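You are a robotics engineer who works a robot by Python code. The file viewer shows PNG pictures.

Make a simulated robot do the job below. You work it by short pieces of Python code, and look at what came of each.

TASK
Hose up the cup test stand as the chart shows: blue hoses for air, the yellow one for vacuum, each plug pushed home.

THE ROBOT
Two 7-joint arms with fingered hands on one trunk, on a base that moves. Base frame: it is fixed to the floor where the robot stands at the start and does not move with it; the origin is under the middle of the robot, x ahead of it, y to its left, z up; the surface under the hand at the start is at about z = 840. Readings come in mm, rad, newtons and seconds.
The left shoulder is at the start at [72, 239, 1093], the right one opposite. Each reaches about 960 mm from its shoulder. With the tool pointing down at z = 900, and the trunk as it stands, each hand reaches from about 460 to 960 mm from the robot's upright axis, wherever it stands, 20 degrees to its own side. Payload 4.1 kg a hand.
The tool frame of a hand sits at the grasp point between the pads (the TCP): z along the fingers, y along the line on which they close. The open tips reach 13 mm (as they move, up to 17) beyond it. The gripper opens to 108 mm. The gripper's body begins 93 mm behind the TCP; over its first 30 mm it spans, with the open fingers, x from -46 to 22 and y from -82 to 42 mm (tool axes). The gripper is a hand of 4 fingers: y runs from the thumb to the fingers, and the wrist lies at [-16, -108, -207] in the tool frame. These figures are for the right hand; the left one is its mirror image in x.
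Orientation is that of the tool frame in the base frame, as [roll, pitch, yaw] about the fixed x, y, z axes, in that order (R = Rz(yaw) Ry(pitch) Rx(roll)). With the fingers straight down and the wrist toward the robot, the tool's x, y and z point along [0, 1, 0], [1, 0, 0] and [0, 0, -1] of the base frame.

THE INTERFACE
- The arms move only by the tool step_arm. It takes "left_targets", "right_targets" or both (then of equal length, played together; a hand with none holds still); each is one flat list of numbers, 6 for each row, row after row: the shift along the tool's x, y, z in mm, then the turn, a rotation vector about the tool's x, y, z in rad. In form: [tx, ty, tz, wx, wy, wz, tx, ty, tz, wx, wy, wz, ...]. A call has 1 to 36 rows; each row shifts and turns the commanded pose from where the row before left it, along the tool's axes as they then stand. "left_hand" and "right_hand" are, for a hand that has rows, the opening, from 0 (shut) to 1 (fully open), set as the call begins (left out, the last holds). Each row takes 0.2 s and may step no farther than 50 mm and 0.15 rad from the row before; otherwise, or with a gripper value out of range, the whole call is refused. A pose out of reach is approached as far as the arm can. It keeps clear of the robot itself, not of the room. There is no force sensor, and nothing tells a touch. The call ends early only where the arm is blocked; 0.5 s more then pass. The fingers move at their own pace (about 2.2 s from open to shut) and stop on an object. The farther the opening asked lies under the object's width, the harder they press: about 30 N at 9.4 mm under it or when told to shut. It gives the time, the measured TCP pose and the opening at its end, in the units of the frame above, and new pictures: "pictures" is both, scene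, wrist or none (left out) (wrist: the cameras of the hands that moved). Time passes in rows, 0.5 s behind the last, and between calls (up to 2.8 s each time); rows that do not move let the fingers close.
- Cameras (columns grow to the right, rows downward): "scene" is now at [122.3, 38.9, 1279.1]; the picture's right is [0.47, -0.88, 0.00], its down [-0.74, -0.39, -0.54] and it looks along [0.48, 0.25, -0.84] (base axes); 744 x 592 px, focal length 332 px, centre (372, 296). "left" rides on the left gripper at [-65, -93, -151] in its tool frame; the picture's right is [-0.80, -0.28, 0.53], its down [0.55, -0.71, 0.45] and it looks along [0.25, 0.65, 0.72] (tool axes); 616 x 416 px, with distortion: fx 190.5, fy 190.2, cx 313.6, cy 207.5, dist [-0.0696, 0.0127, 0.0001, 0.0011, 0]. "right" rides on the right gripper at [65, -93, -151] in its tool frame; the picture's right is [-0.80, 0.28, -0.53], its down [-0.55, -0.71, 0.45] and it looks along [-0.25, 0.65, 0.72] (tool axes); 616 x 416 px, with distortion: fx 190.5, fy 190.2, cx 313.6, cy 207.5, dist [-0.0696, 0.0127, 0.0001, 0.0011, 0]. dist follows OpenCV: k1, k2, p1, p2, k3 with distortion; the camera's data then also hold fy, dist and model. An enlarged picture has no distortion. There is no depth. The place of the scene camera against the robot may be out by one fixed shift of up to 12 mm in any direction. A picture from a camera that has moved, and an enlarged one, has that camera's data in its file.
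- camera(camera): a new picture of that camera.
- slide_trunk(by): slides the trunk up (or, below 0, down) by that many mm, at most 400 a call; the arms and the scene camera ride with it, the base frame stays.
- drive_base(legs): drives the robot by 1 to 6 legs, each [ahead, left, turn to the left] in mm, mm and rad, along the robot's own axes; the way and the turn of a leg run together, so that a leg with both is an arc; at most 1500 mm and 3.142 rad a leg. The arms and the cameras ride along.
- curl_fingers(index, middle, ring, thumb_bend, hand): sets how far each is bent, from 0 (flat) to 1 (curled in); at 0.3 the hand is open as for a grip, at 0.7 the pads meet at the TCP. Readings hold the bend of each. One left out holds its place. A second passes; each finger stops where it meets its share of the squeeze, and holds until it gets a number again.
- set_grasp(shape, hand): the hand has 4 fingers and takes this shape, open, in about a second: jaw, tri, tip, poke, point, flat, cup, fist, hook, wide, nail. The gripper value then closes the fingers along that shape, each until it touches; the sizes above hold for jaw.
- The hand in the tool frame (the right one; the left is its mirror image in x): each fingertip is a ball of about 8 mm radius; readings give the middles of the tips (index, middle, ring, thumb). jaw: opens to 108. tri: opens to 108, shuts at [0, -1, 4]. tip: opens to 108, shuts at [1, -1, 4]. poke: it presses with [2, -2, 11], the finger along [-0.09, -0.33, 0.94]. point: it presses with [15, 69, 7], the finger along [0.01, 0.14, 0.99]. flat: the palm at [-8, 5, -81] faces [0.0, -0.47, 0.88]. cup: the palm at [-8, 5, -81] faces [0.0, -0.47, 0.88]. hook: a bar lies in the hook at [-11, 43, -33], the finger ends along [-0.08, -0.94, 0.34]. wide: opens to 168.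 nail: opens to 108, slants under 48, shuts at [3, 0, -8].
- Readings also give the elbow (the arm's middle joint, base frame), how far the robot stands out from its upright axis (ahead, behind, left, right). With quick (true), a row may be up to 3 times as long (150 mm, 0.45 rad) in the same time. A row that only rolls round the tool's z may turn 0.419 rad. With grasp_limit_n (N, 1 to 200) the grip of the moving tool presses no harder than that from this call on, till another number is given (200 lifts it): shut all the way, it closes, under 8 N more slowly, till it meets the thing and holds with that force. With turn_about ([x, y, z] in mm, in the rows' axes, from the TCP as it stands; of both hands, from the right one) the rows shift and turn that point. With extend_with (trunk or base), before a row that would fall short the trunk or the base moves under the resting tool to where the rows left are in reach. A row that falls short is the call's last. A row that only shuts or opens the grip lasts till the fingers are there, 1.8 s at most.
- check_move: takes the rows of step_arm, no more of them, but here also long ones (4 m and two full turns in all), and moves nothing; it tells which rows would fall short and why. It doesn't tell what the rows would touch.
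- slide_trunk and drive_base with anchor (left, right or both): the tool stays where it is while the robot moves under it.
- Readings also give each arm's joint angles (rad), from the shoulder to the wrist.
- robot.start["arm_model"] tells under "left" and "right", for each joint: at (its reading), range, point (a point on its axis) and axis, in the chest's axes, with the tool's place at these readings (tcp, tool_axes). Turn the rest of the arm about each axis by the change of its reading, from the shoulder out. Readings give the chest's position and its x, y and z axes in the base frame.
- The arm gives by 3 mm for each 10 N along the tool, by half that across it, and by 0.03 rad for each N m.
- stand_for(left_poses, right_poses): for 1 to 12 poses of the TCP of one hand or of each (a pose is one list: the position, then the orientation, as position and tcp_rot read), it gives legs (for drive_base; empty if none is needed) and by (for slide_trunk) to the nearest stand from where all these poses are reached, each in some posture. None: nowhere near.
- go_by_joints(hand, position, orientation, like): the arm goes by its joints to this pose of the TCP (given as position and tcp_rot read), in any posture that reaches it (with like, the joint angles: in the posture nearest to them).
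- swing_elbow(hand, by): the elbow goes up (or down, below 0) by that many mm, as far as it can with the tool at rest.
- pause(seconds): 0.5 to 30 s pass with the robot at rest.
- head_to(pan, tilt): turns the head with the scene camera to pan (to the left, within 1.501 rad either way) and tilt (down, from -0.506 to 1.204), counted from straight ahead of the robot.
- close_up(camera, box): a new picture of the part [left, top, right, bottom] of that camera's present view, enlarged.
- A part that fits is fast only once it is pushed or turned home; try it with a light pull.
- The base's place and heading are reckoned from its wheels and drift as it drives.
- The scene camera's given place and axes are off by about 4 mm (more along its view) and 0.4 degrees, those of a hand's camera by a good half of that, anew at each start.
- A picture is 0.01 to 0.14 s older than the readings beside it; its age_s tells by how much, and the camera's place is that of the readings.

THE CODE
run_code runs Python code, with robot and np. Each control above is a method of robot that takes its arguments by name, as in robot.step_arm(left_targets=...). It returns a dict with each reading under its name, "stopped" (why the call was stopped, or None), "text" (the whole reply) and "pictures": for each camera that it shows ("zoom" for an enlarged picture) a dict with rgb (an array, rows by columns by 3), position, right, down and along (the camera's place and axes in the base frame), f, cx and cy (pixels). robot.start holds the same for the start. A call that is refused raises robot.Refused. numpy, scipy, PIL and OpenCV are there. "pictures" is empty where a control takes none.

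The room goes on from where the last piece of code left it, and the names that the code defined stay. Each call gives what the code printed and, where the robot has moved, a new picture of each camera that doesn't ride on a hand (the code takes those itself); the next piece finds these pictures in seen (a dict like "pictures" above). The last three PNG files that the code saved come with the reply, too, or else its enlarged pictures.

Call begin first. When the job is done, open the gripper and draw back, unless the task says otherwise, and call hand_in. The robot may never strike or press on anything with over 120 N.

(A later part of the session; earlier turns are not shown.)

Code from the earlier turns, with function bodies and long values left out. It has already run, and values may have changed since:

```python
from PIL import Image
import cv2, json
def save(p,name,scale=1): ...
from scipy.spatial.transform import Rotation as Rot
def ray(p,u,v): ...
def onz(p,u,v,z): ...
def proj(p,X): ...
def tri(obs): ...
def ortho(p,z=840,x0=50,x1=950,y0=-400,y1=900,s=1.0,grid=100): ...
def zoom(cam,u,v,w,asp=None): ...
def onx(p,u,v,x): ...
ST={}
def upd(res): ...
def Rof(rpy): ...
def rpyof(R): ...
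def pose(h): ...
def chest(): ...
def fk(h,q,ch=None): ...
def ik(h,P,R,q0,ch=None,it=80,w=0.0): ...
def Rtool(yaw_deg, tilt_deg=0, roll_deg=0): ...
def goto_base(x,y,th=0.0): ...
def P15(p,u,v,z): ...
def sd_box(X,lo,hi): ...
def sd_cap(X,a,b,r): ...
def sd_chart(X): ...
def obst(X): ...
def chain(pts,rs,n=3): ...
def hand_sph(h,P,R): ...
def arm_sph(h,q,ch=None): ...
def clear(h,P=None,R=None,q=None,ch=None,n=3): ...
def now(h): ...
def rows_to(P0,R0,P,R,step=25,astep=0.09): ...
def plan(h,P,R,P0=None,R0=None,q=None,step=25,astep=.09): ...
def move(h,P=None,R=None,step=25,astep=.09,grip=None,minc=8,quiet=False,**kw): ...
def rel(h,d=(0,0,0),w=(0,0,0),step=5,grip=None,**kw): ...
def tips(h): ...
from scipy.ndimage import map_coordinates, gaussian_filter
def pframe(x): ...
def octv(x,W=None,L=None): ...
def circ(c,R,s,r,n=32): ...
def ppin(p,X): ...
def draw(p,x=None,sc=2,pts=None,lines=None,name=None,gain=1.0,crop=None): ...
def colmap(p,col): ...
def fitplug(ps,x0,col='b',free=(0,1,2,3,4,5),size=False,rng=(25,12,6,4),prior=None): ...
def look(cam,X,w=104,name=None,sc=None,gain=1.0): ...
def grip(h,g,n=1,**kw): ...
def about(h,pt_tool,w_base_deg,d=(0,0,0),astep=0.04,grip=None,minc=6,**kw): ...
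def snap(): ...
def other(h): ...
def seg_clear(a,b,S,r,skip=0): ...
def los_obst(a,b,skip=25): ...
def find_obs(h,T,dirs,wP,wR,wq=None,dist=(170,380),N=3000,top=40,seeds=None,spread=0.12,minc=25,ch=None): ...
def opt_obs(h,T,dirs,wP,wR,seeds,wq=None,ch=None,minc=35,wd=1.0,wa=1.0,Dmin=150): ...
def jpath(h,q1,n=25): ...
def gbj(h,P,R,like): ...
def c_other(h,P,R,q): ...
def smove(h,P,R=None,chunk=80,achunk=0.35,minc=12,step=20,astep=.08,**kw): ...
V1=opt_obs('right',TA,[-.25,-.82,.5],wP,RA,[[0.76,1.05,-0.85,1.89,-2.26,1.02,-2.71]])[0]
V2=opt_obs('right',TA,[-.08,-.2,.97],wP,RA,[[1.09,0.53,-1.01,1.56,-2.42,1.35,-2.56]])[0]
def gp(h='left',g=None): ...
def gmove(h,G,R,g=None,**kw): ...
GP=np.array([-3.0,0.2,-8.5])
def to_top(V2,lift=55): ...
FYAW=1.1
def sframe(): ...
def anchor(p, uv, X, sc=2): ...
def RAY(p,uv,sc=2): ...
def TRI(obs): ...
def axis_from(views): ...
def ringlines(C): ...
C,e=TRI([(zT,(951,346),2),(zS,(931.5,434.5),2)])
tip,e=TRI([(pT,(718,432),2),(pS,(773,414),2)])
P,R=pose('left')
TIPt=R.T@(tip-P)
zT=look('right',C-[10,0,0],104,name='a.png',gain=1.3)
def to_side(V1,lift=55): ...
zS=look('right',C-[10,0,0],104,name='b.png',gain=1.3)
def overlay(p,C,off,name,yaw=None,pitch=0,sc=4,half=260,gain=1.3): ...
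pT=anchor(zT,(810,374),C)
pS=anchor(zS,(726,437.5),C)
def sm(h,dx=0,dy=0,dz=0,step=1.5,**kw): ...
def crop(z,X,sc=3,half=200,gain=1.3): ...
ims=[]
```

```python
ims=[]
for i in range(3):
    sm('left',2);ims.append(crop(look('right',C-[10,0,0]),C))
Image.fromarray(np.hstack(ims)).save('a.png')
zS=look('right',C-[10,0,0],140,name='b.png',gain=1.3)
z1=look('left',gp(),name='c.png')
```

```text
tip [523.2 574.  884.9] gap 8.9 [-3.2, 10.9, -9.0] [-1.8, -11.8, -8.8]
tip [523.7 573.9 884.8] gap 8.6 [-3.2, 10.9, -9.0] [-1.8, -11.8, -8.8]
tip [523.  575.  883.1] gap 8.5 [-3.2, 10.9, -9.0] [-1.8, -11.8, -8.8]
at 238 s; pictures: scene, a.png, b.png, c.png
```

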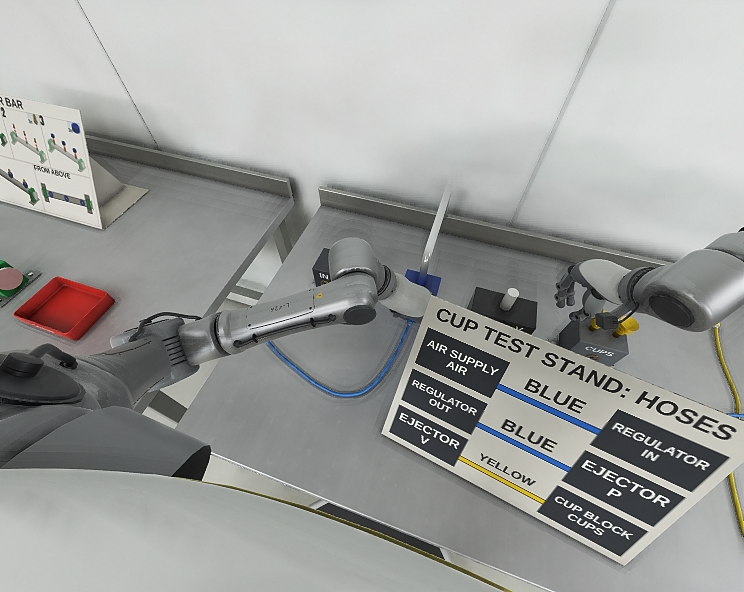

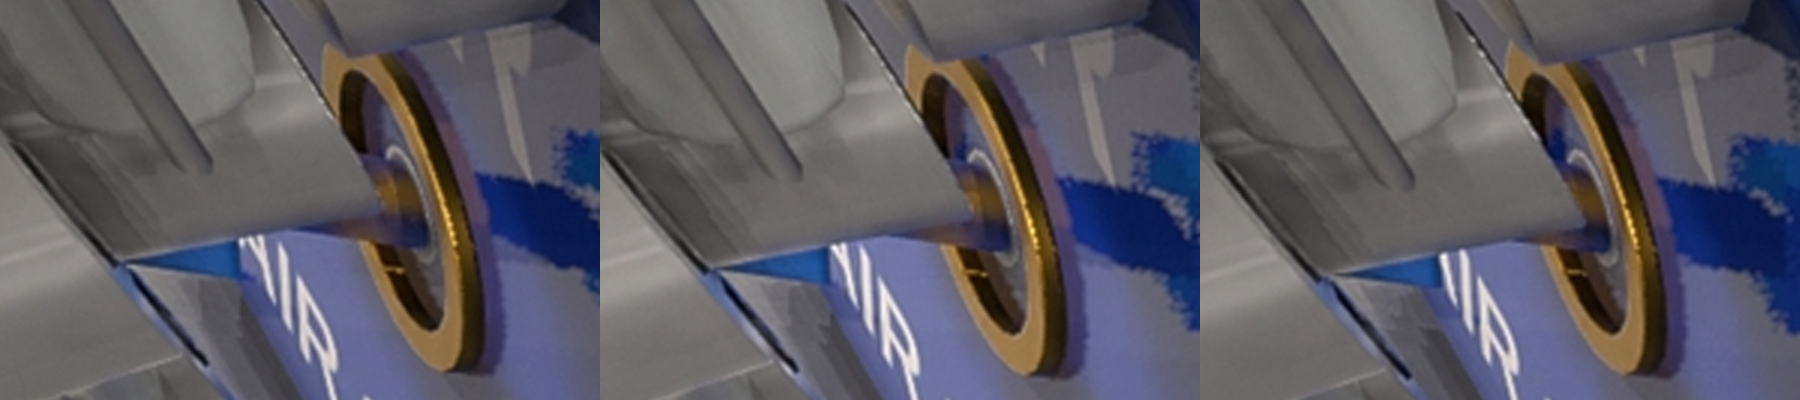

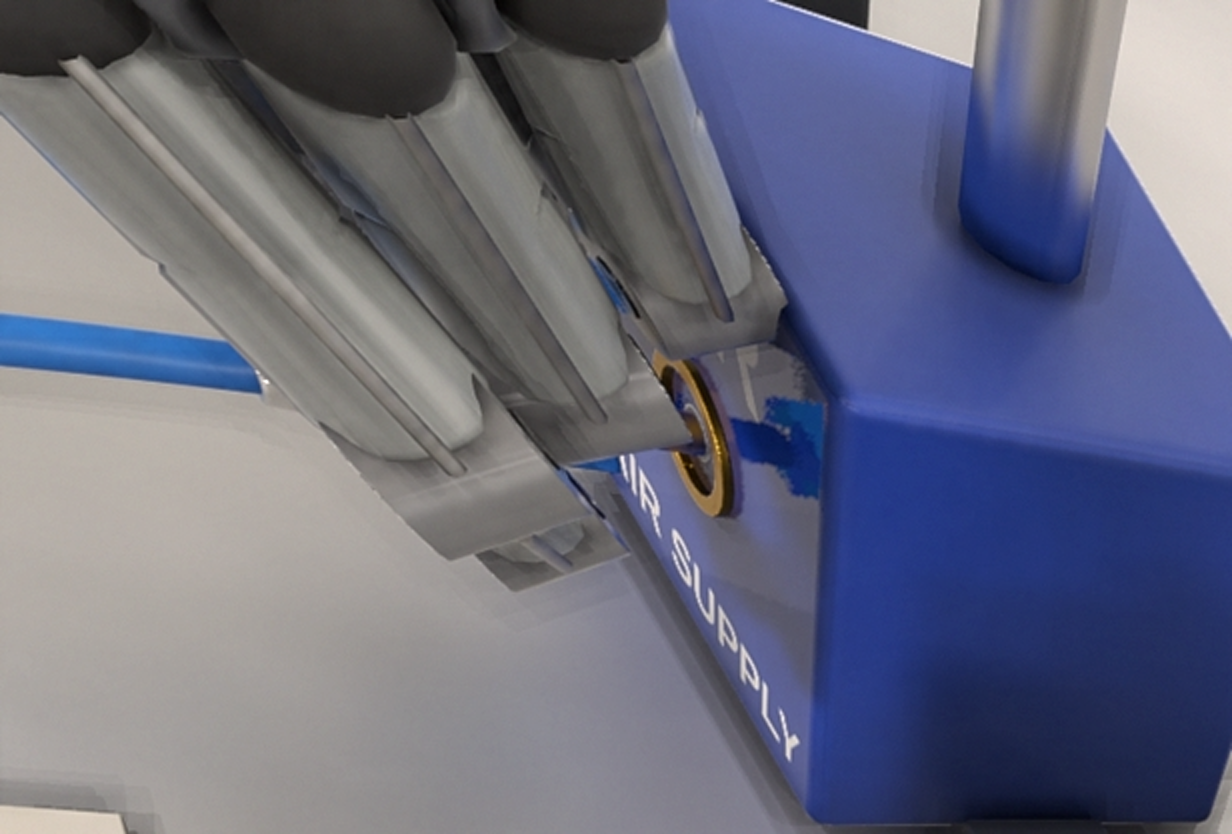

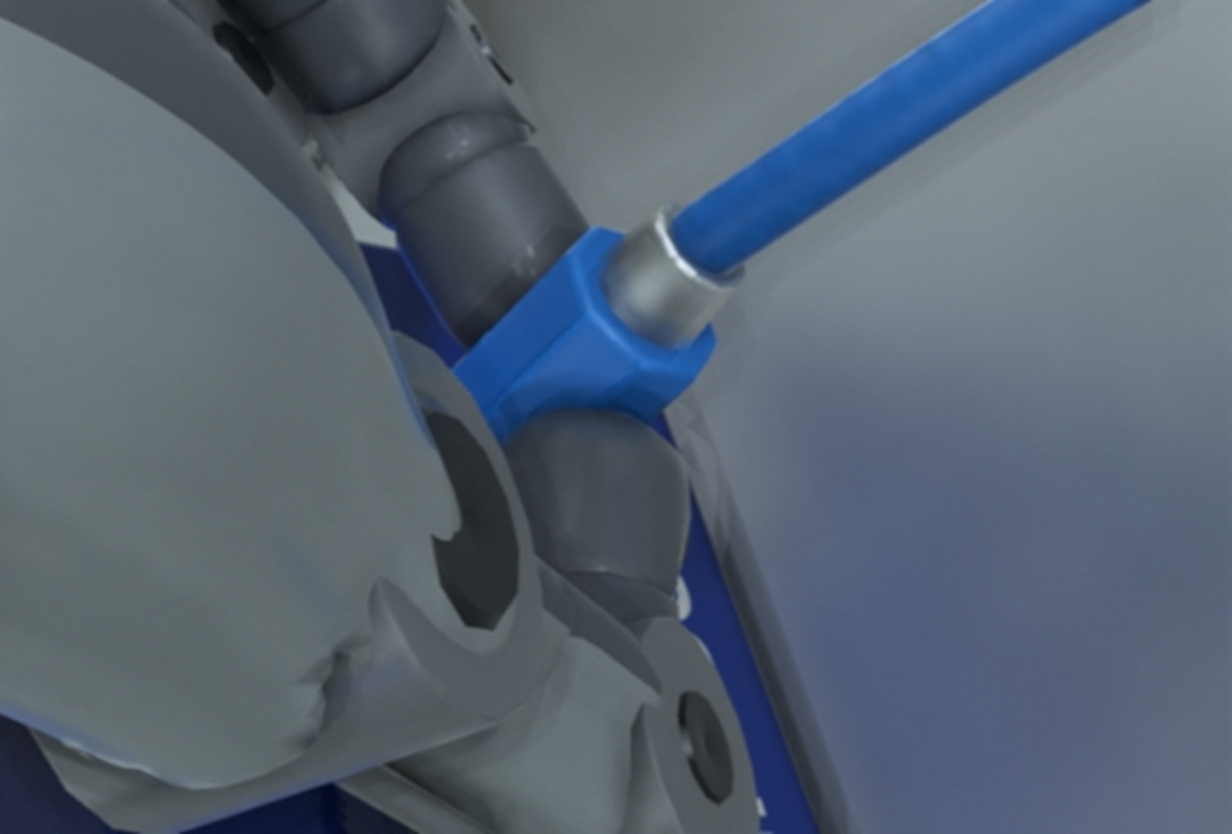

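```python
sm('left',-2.5)
grip('left',0.0,1,grasp_limit_n=6)
about('left',GP,[0,-15,0],minc=-20,astep=.03)
grip('left',0.0,2,grasp_limit_n=25)
print(gp(),now('left'))
zS=look('right',C-[10,0,0],104,name='b.png',gain=1.3)
z1=look('left',gp(),name='c.png')
```

```text
tip [522.5 574.7 882.8] gap 8.6 [-3.2, 10.9, -9.0] [-1.8, -11.8, -8.8]
left gap 8.7 [-4.2, 10.4, -8.6] [-1.5, -13.0, -8.2] [494.4 577.6 876.9]
left gap 6.9 [-3.3, 12.1, -7.2] [-0.8, -11.6, -8.7] [494.7 578.1 879.9]
[487.37  577.712 885.135] [('hand-air', 13), ('hand-pipe', 43), ('hand-chart', 66)]
at 243 s; pictures: scene, b.png, c.png
```

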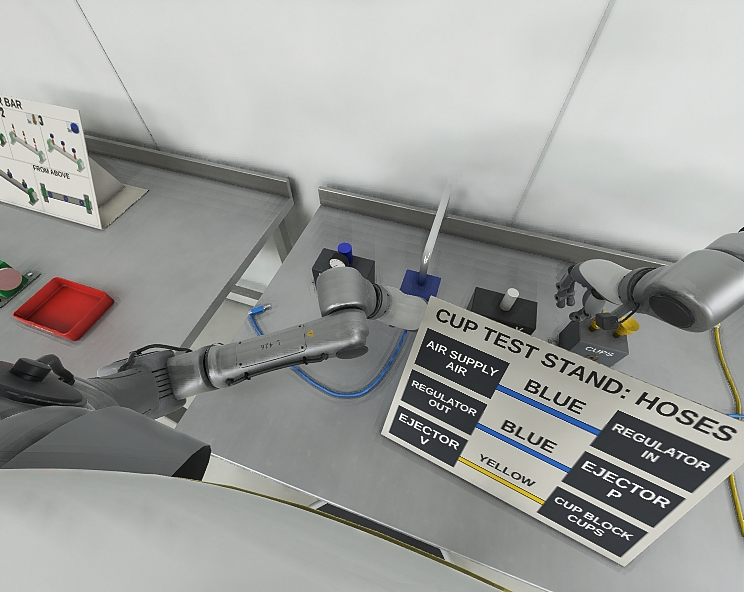

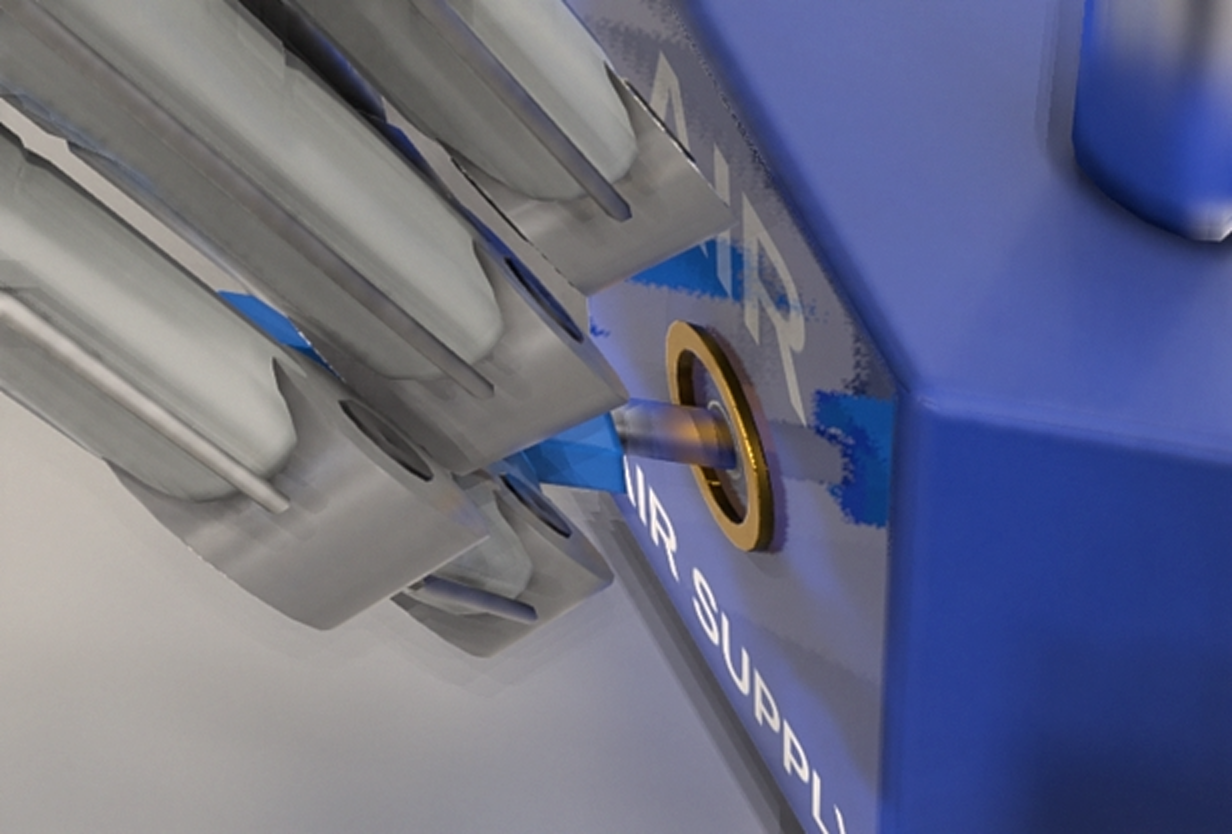

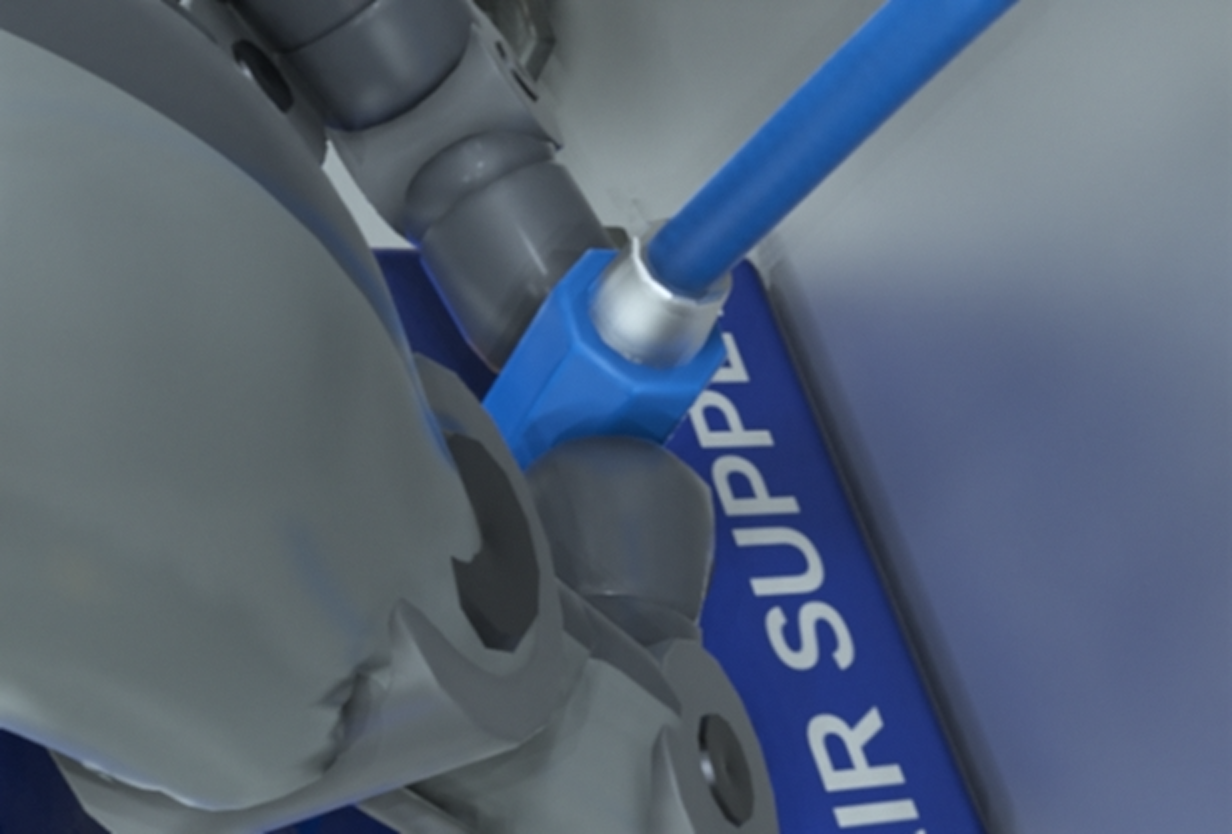

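```python
TIPt=GP.copy()
ims=[]
for i in range(4):
    sm('left',2.5);ims.append(crop(look('right',C-[10,0,0]),C))
Image.fromarray(np.vstack([np.hstack(ims[:2]),np.hstack(ims[2:])])).save('a.png')
z1=look('left',gp(),name='c.png')
```

```text
tip [489.5 577.3 885.3] gap 7.7 [-3.3, 12.1, -7.2] [-0.8, -11.6, -8.7]
tip [493.2 579.2 885.3] gap 7.7 [-3.3, 12.1, -7.2] [-0.8, -11.6, -8.7]
tip [493.5 579.1 885.4] gap 7.6 [-3.3, 12.1, -7.2] [-0.8, -11.6, -8.7]
tip [495.1 578.1 884.7] gap 8.0 [-2.5, 11.0, -7.9] [-0.8, -11.6, -8.7]
at 246 s; pictures: scene, a.png, c.png
```

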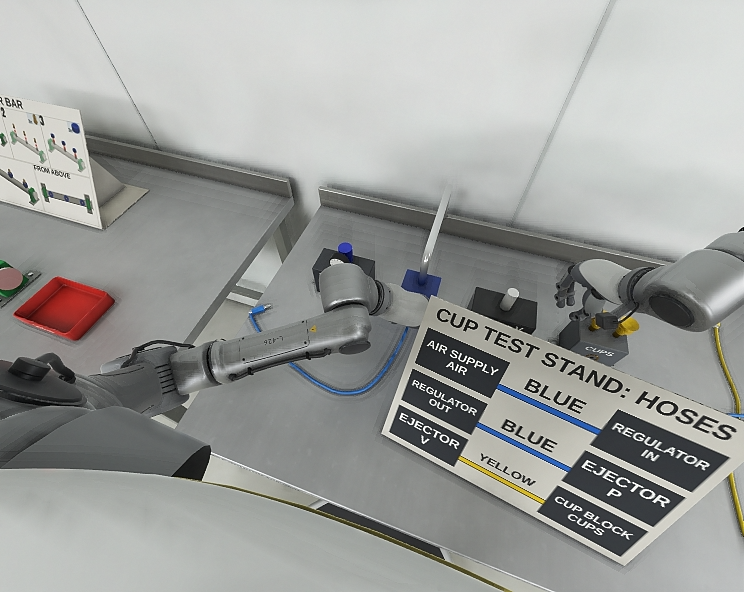

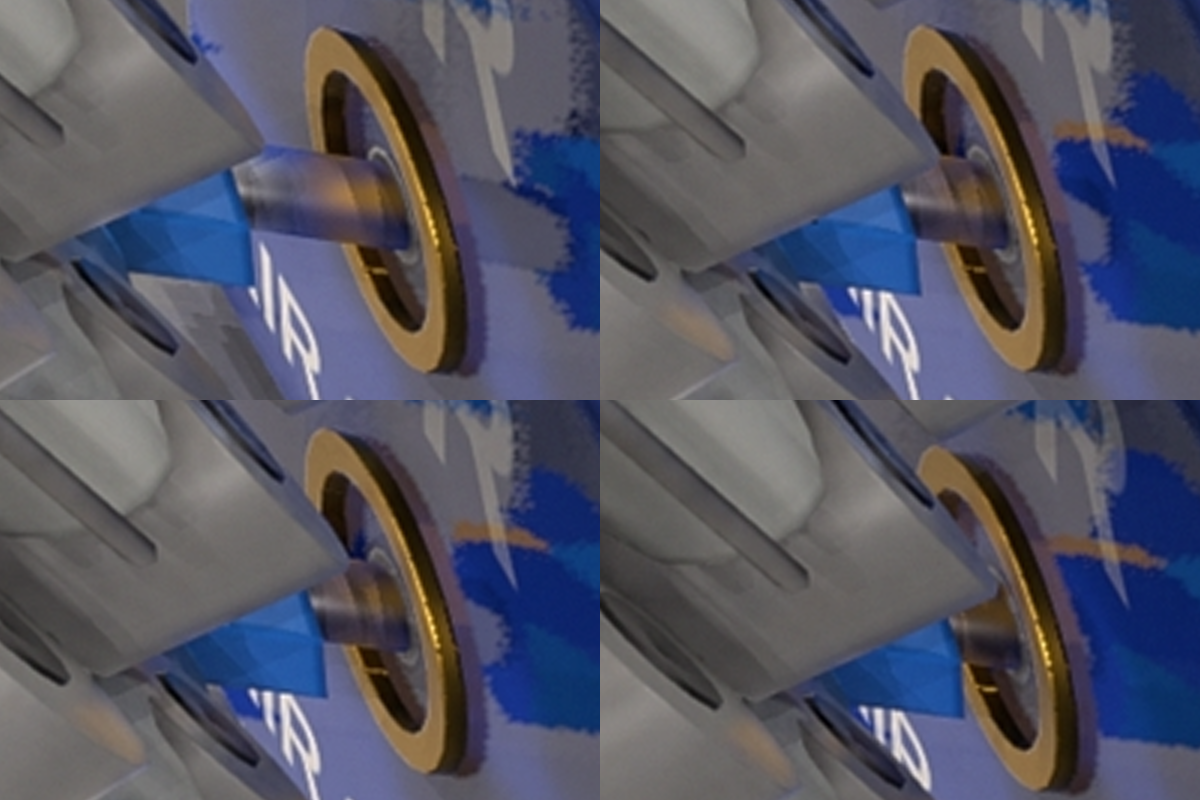

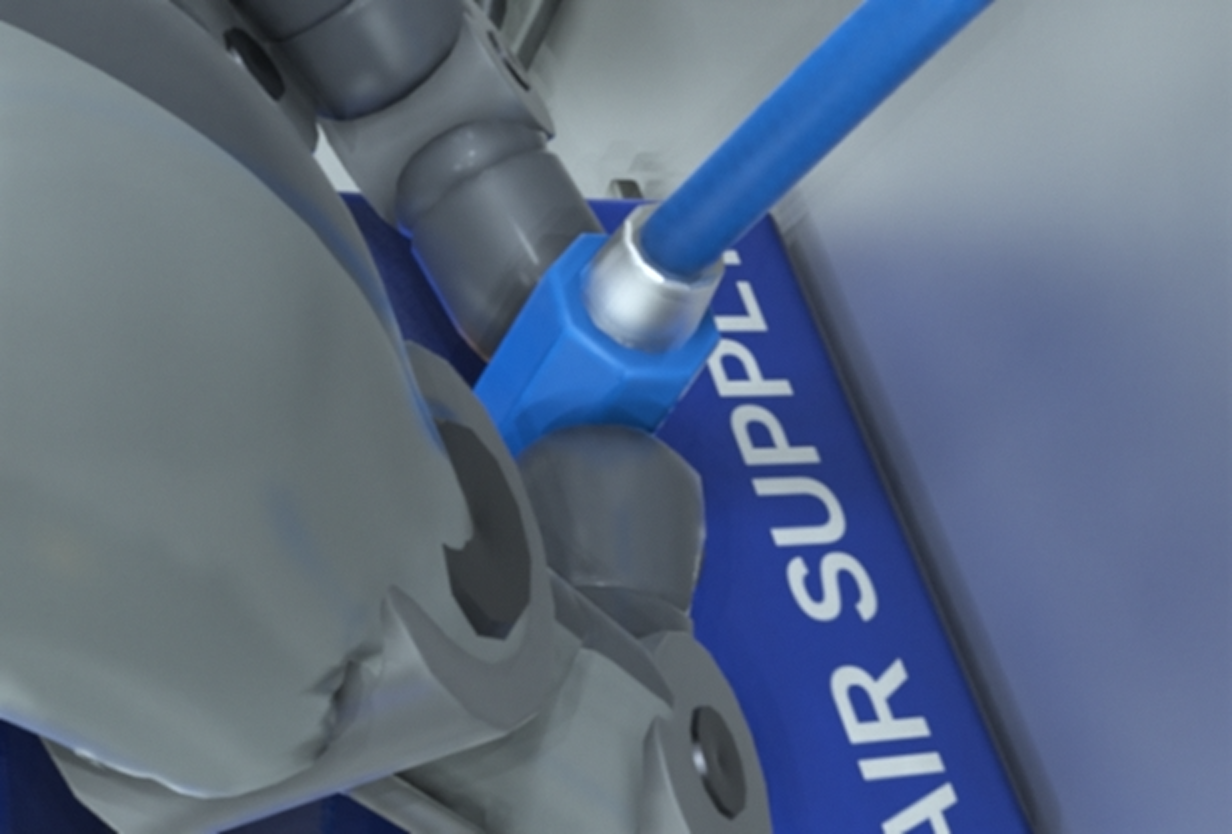

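```python
ims=[]
for i in range(4):
    sm('left',1.8);ims.append(crop(look('right',C-[10,0,0]),C))
Image.fromarray(np.vstack([np.hstack(ims[:2]),np.hstack(ims[2:])])).save('a.png')
z1=look('left',gp(),name='c.png')
```

```text
tip [496.2 577.6 884.8] gap 8.0 [-2.5, 11.0, -7.9] [-0.8, -11.6, -8.7]
tip [497.9 577.7 884.5] gap 7.9 [-2.5, 11.0, -7.9] [-0.8, -11.6, -8.7]
tip [498.3 577.7 884.5] gap 7.9 [-2.5, 11.0, -7.9] [-0.8, -11.6, -8.7]
tip [497.9 578.  886. ] gap 7.8 [-4.8, 10.9, -7.9] [-0.8, -11.6, -8.7]
at 250 s; pictures: scene, a.png, c.png
```

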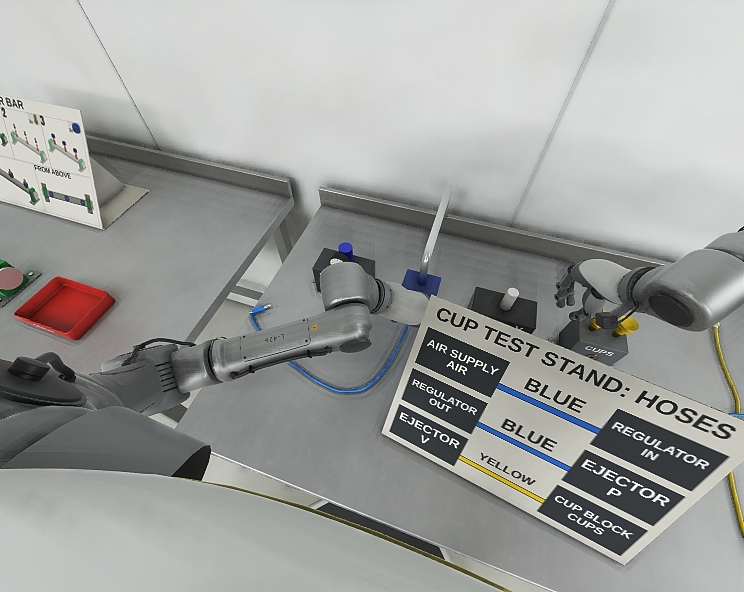

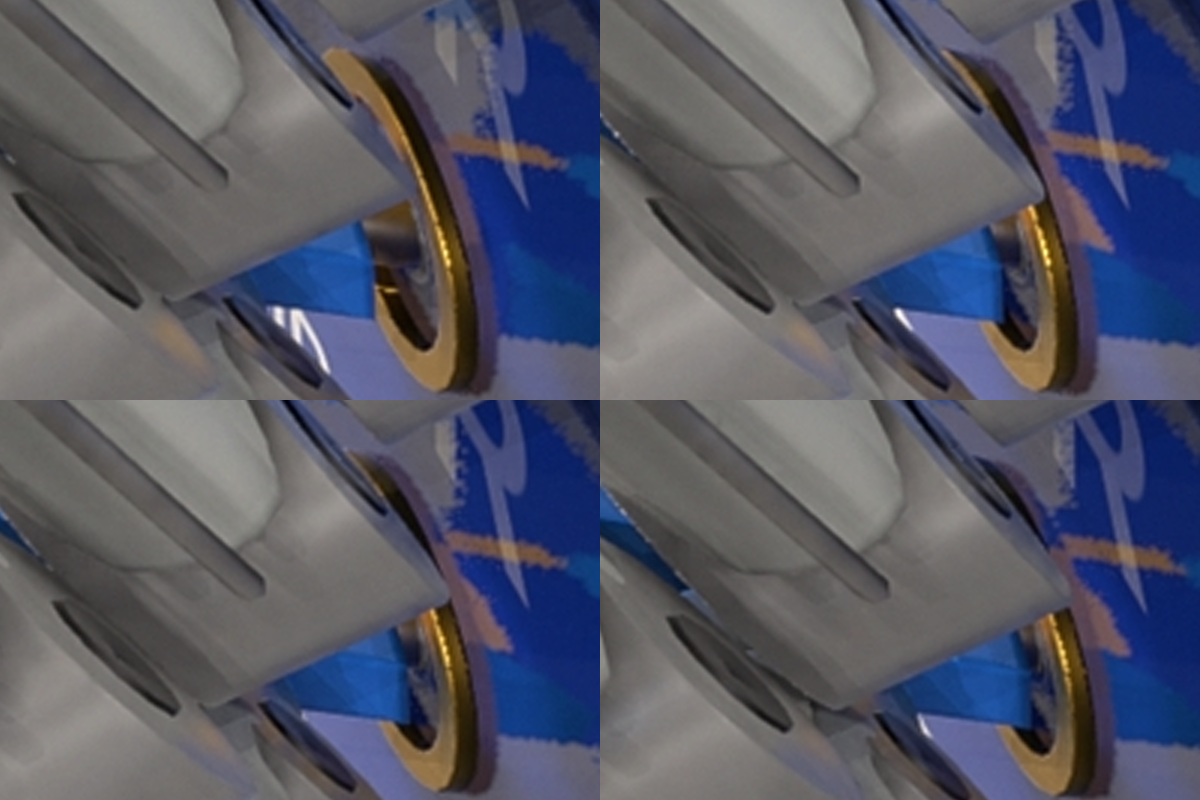

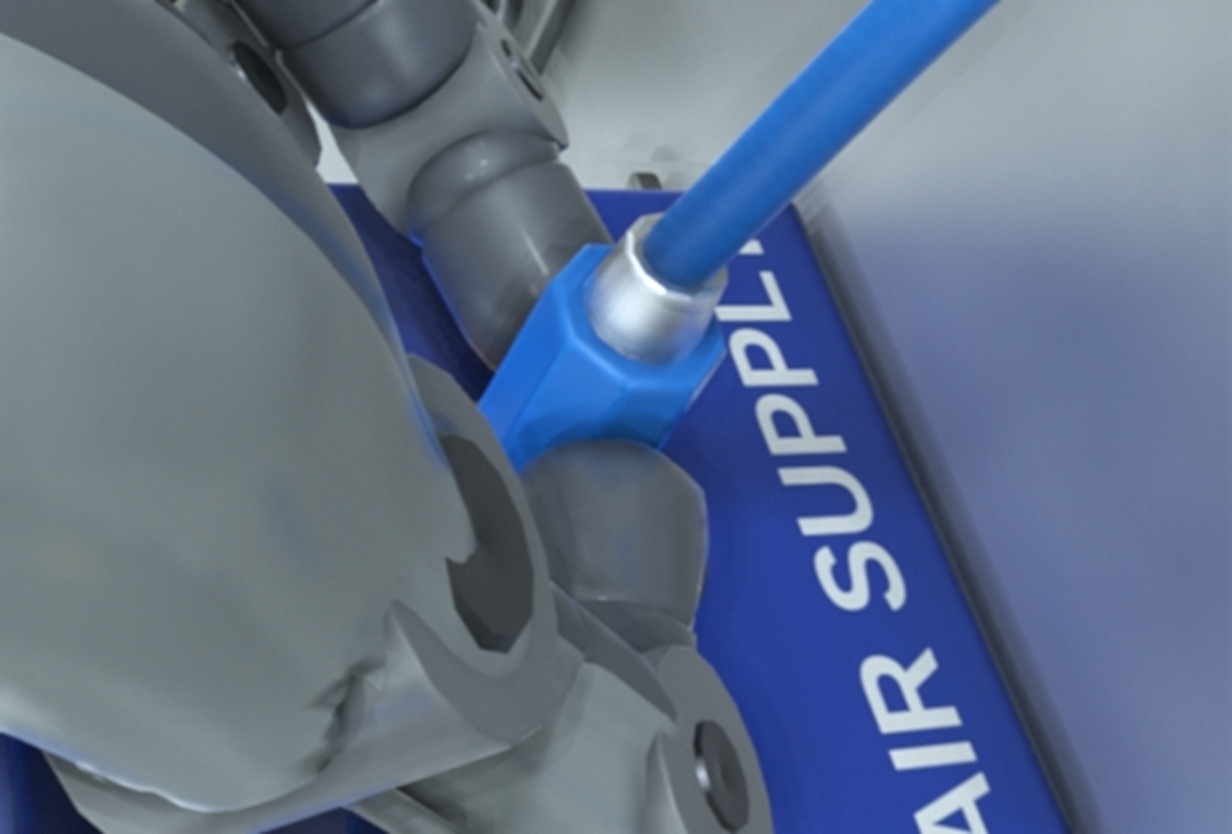

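```python
ims=[]
sm('left',2);ims.append(crop(look('right',C-[10,0,0]),C))
sm('left',-8,step=2);ims.append(crop(look('right',C-[10,0,0]),C))
sm('left',-2);ims.append(crop(look('right',C-[10,0,0]),C))
sm('left',-1.5);ims.append(crop(look('right',C-[10,0,0]),C))
Image.fromarray(np.vstack([np.hstack(ims[:2]),np.hstack(ims[2:])])).save('a.png')
```

```text
tip [498.4 577.9 885.8] gap 7.9 [-4.8, 10.9, -7.9] [-1.2, -12.4, -8.3]
tip [498.  577.9 886. ] gap 7.2 [-4.8, 10.9, -7.9] [-1.2, -12.4, -8.3]
tip [497.6 578.1 885.9] gap 6.9 [-4.8, 10.9, -7.9] [-1.6, -12.0, -9.4]
tip [498.  577.6 885.1] gap 6.8 [-4.8, 10.9, -7.9] [-1.6, -12.0, -9.4]
at 254 s; pictures: scene, a.png
```

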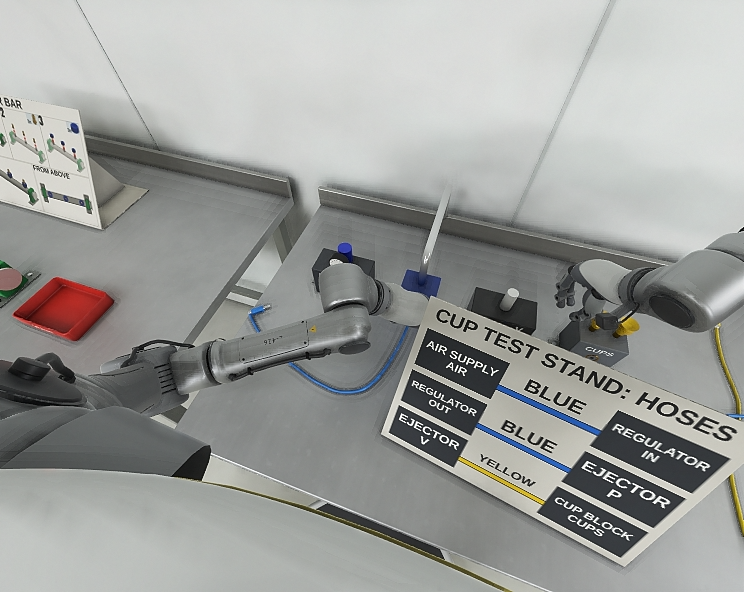

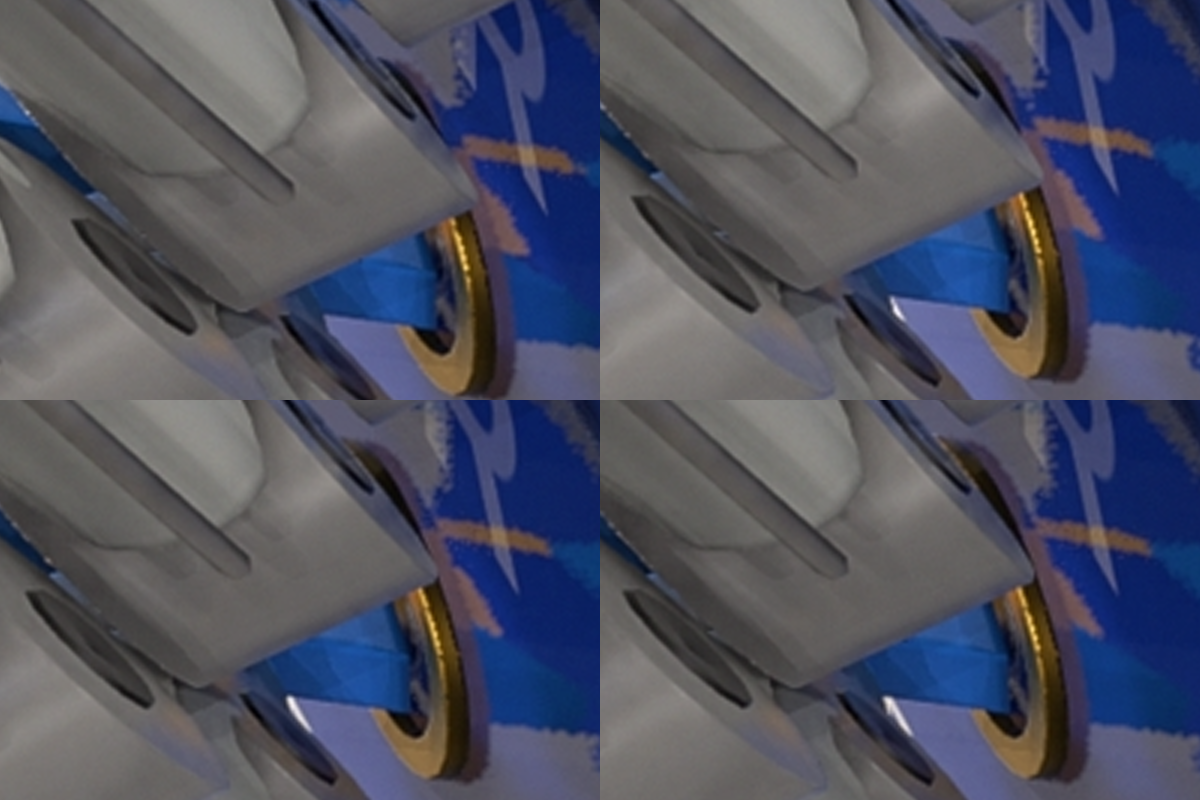

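```python
sm('left',2.5)
grip('left',0.27,2)
rel('left',[-14,0,22],step=6);rel('left',[-25,20,50],step=12);print(now('left'))
zS=look('right',C-[15,0,0],104,name='a.png',gain=1.3)
to_top(V2)
zT=look('right',C-[15,0,0],104,name='b.png',gain=1.3)
```

```text
tip [498.  577.7 885. ] gap 6.9 [-3.9, 10.9, -8.1] [-1.6, -12.0, -9.4]
left gap 30.3 [-1.8, 23.2, -8.2] [-0.4, -22.9, -9.1] [503.3 579.3 878.6]
[('hand-chart', 26), ('hand-air', 47), ('hand-pipe', 68)]
right at [ 559.4  291.4 1030.2] err [2.1 0.2 0.4] [0. 0. 0.] q [ 0.87  1.12 -0.84  1.95 -2.14  1.09 -2.69] [('hand-chart', 69), ('hand-cup', 69), ('arm-chart', 89)]
right at [ 622.6  478.4 1028.1] err [ 0.475 -1.245  1.231] [ 0.3 -0.1 -0. ] q [ 1.18  0.57 -1.    1.62 -2.41  1.42 -2.57] [('hand-pipe', 59), ('arm-chart', 74), ('hand-chart', 85)]
right at [620.2 478.5 972.7] err [-1.925 -1.145  0.831] [ 0.2  0.2 -0.1] q [ 1.12  0.54 -1.05  1.59 -2.48  1.35 -2.55] [('hand-pipe', 38), ('arm-chart', 44), ('hand-ej', 45)]
at 266 s; pictures: scene, a.png, b.png
```

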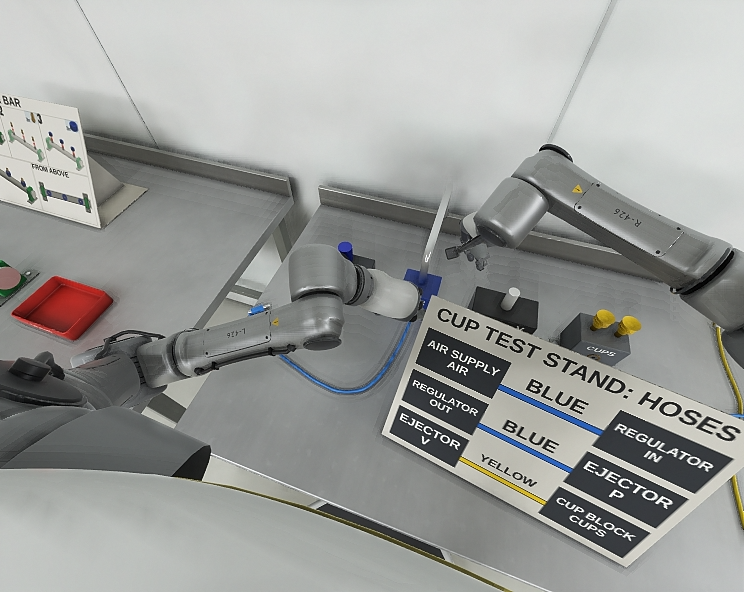

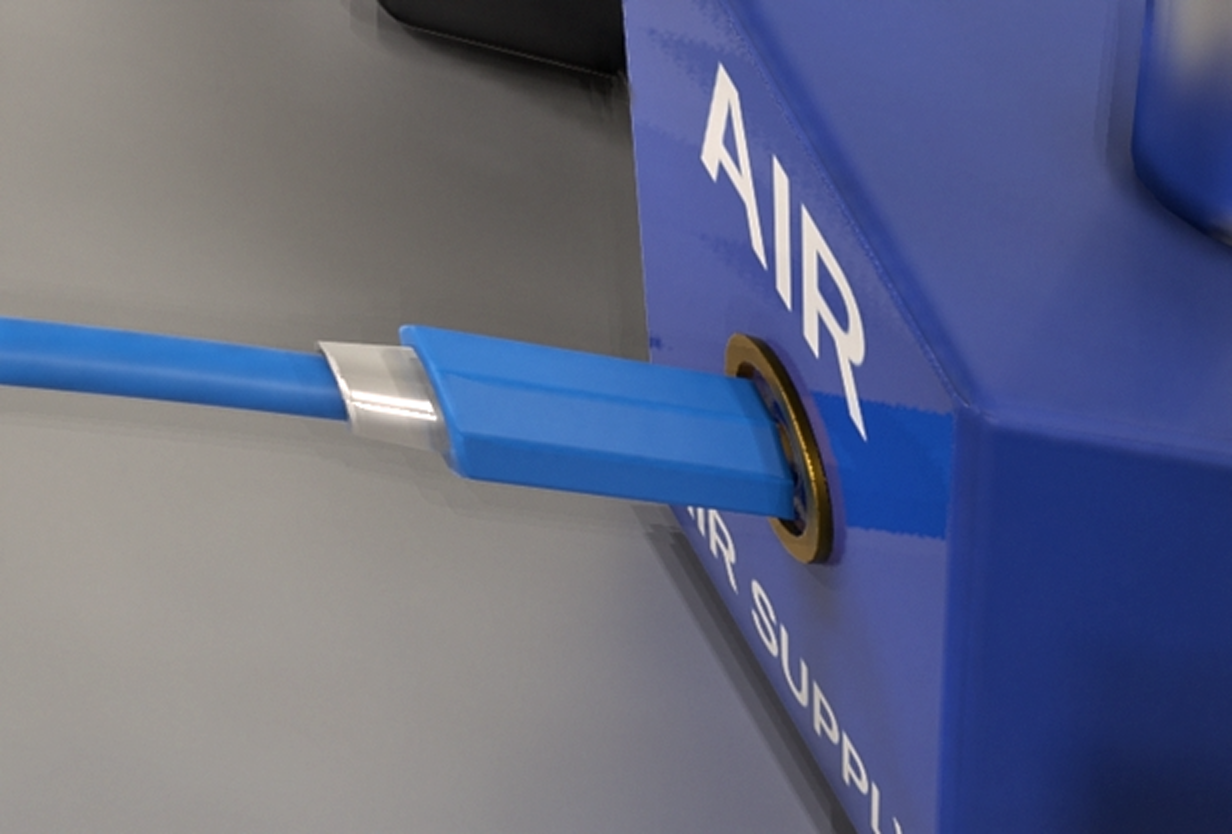

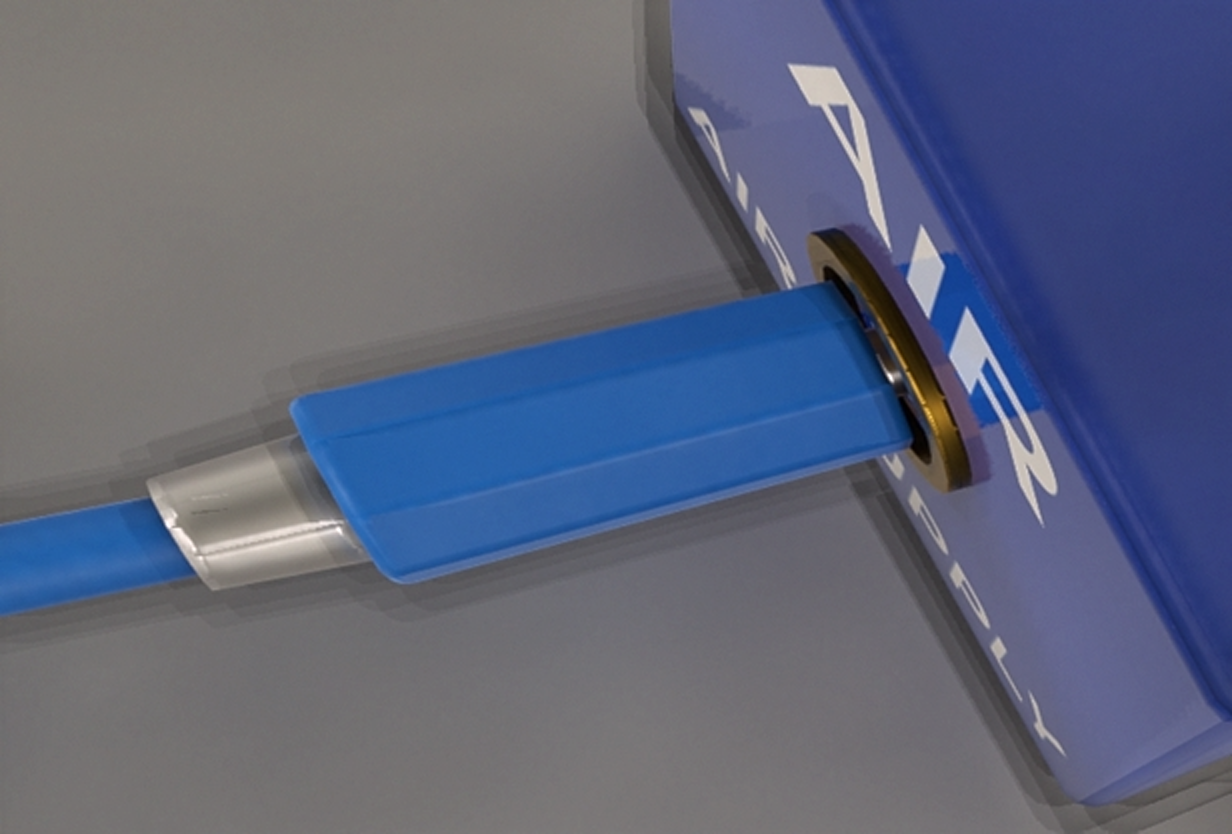

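```python
def ringfit(p,C0,rng=(14,8,4),RO=11.3,free=2):
    # shift the camera so that the ring's outline fits; uses the brass colour
    I=p['rgb'].astype(float);I=np.stack([gaussian_filter(I[...,k],0.7) for k in range(3)],-1)
    return (I[...,0]-I[...,2])/(I.sum(-1)+30)
Cs,e=TRI([(zT,(878,363),2),(zS,(773,448),2)]);print(Cs,e)
pT=anchor(zT,(878,363),Cs);pS=anchor(zS,(773,448),Cs)
o=fitplug([pT,pS],np.r_[Cs,1.1,0,0],rng=(10,6,4));print(o,sframe().T@(o[0][:3]-Cs))
draw(pT,o[0],lines=ringlines(Cs),name='a.png',gain=1.3)
G0=np.array([499.0,577.6,885.0]);R45=Rtool(-89,45)
print(plan('left',G0-R45@GP+[-10,0,30],R45)[1:],clear('left',G0-R45@GP,R45),c_other('left',G0-R45@GP,R45,ST['left_joint angles']))
gmove('left',G0+[-18,0,30],R45,step=10,astep=.05)
gmove('left',G0,R45,step=5,minc=0)
z1=look('left',gp(),name='c.png');zT=look('right',C-[15,0,0],104,name='b.png',gain=1.3)
```

```text
[518.152 574.251 884.089] [0.3, 0.3]
(array([517.603, 574.239, 883.702,   0.467,   1.208,   3.308]), np.float64(0.13719986691566188), 275) [-0.549 -0.002 -0.386]
(array([ 0.189,  0.587, -0.805,  2.207,  0.283, -0.904, -0.706]), np.float64(1.0892573736841456e-05), [('hand-air', 11), ('hand-chart', 30), ('hand-pipe', 42)]) [('hand-air', 1), ('hand-pipe', 41), ('hand-reg', 63)] 96
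left at [488.3 578.7 912.3] err [-0.827  0.758  1.189] [ 0.2 -0.3  0. ] q [ 0.17  0.59 -0.82  2.23  0.25 -0.92 -0.7 ] [('hand-air', 20), ('hand-chart', 38), ('hand-pipe', 50)]
left at [509.3 577.9 881.4] err [ 2.173 -0.042  0.289] [-0.2  0.2  0. ] q [ 0.18  0.56 -0.81  2.12  0.28 -0.83 -0.74] [('hand-air', 0), ('hand-pipe', 38), ('hand-reg', 61)]
at 271 s; pictures: scene, a.png, c.png, b.png
```

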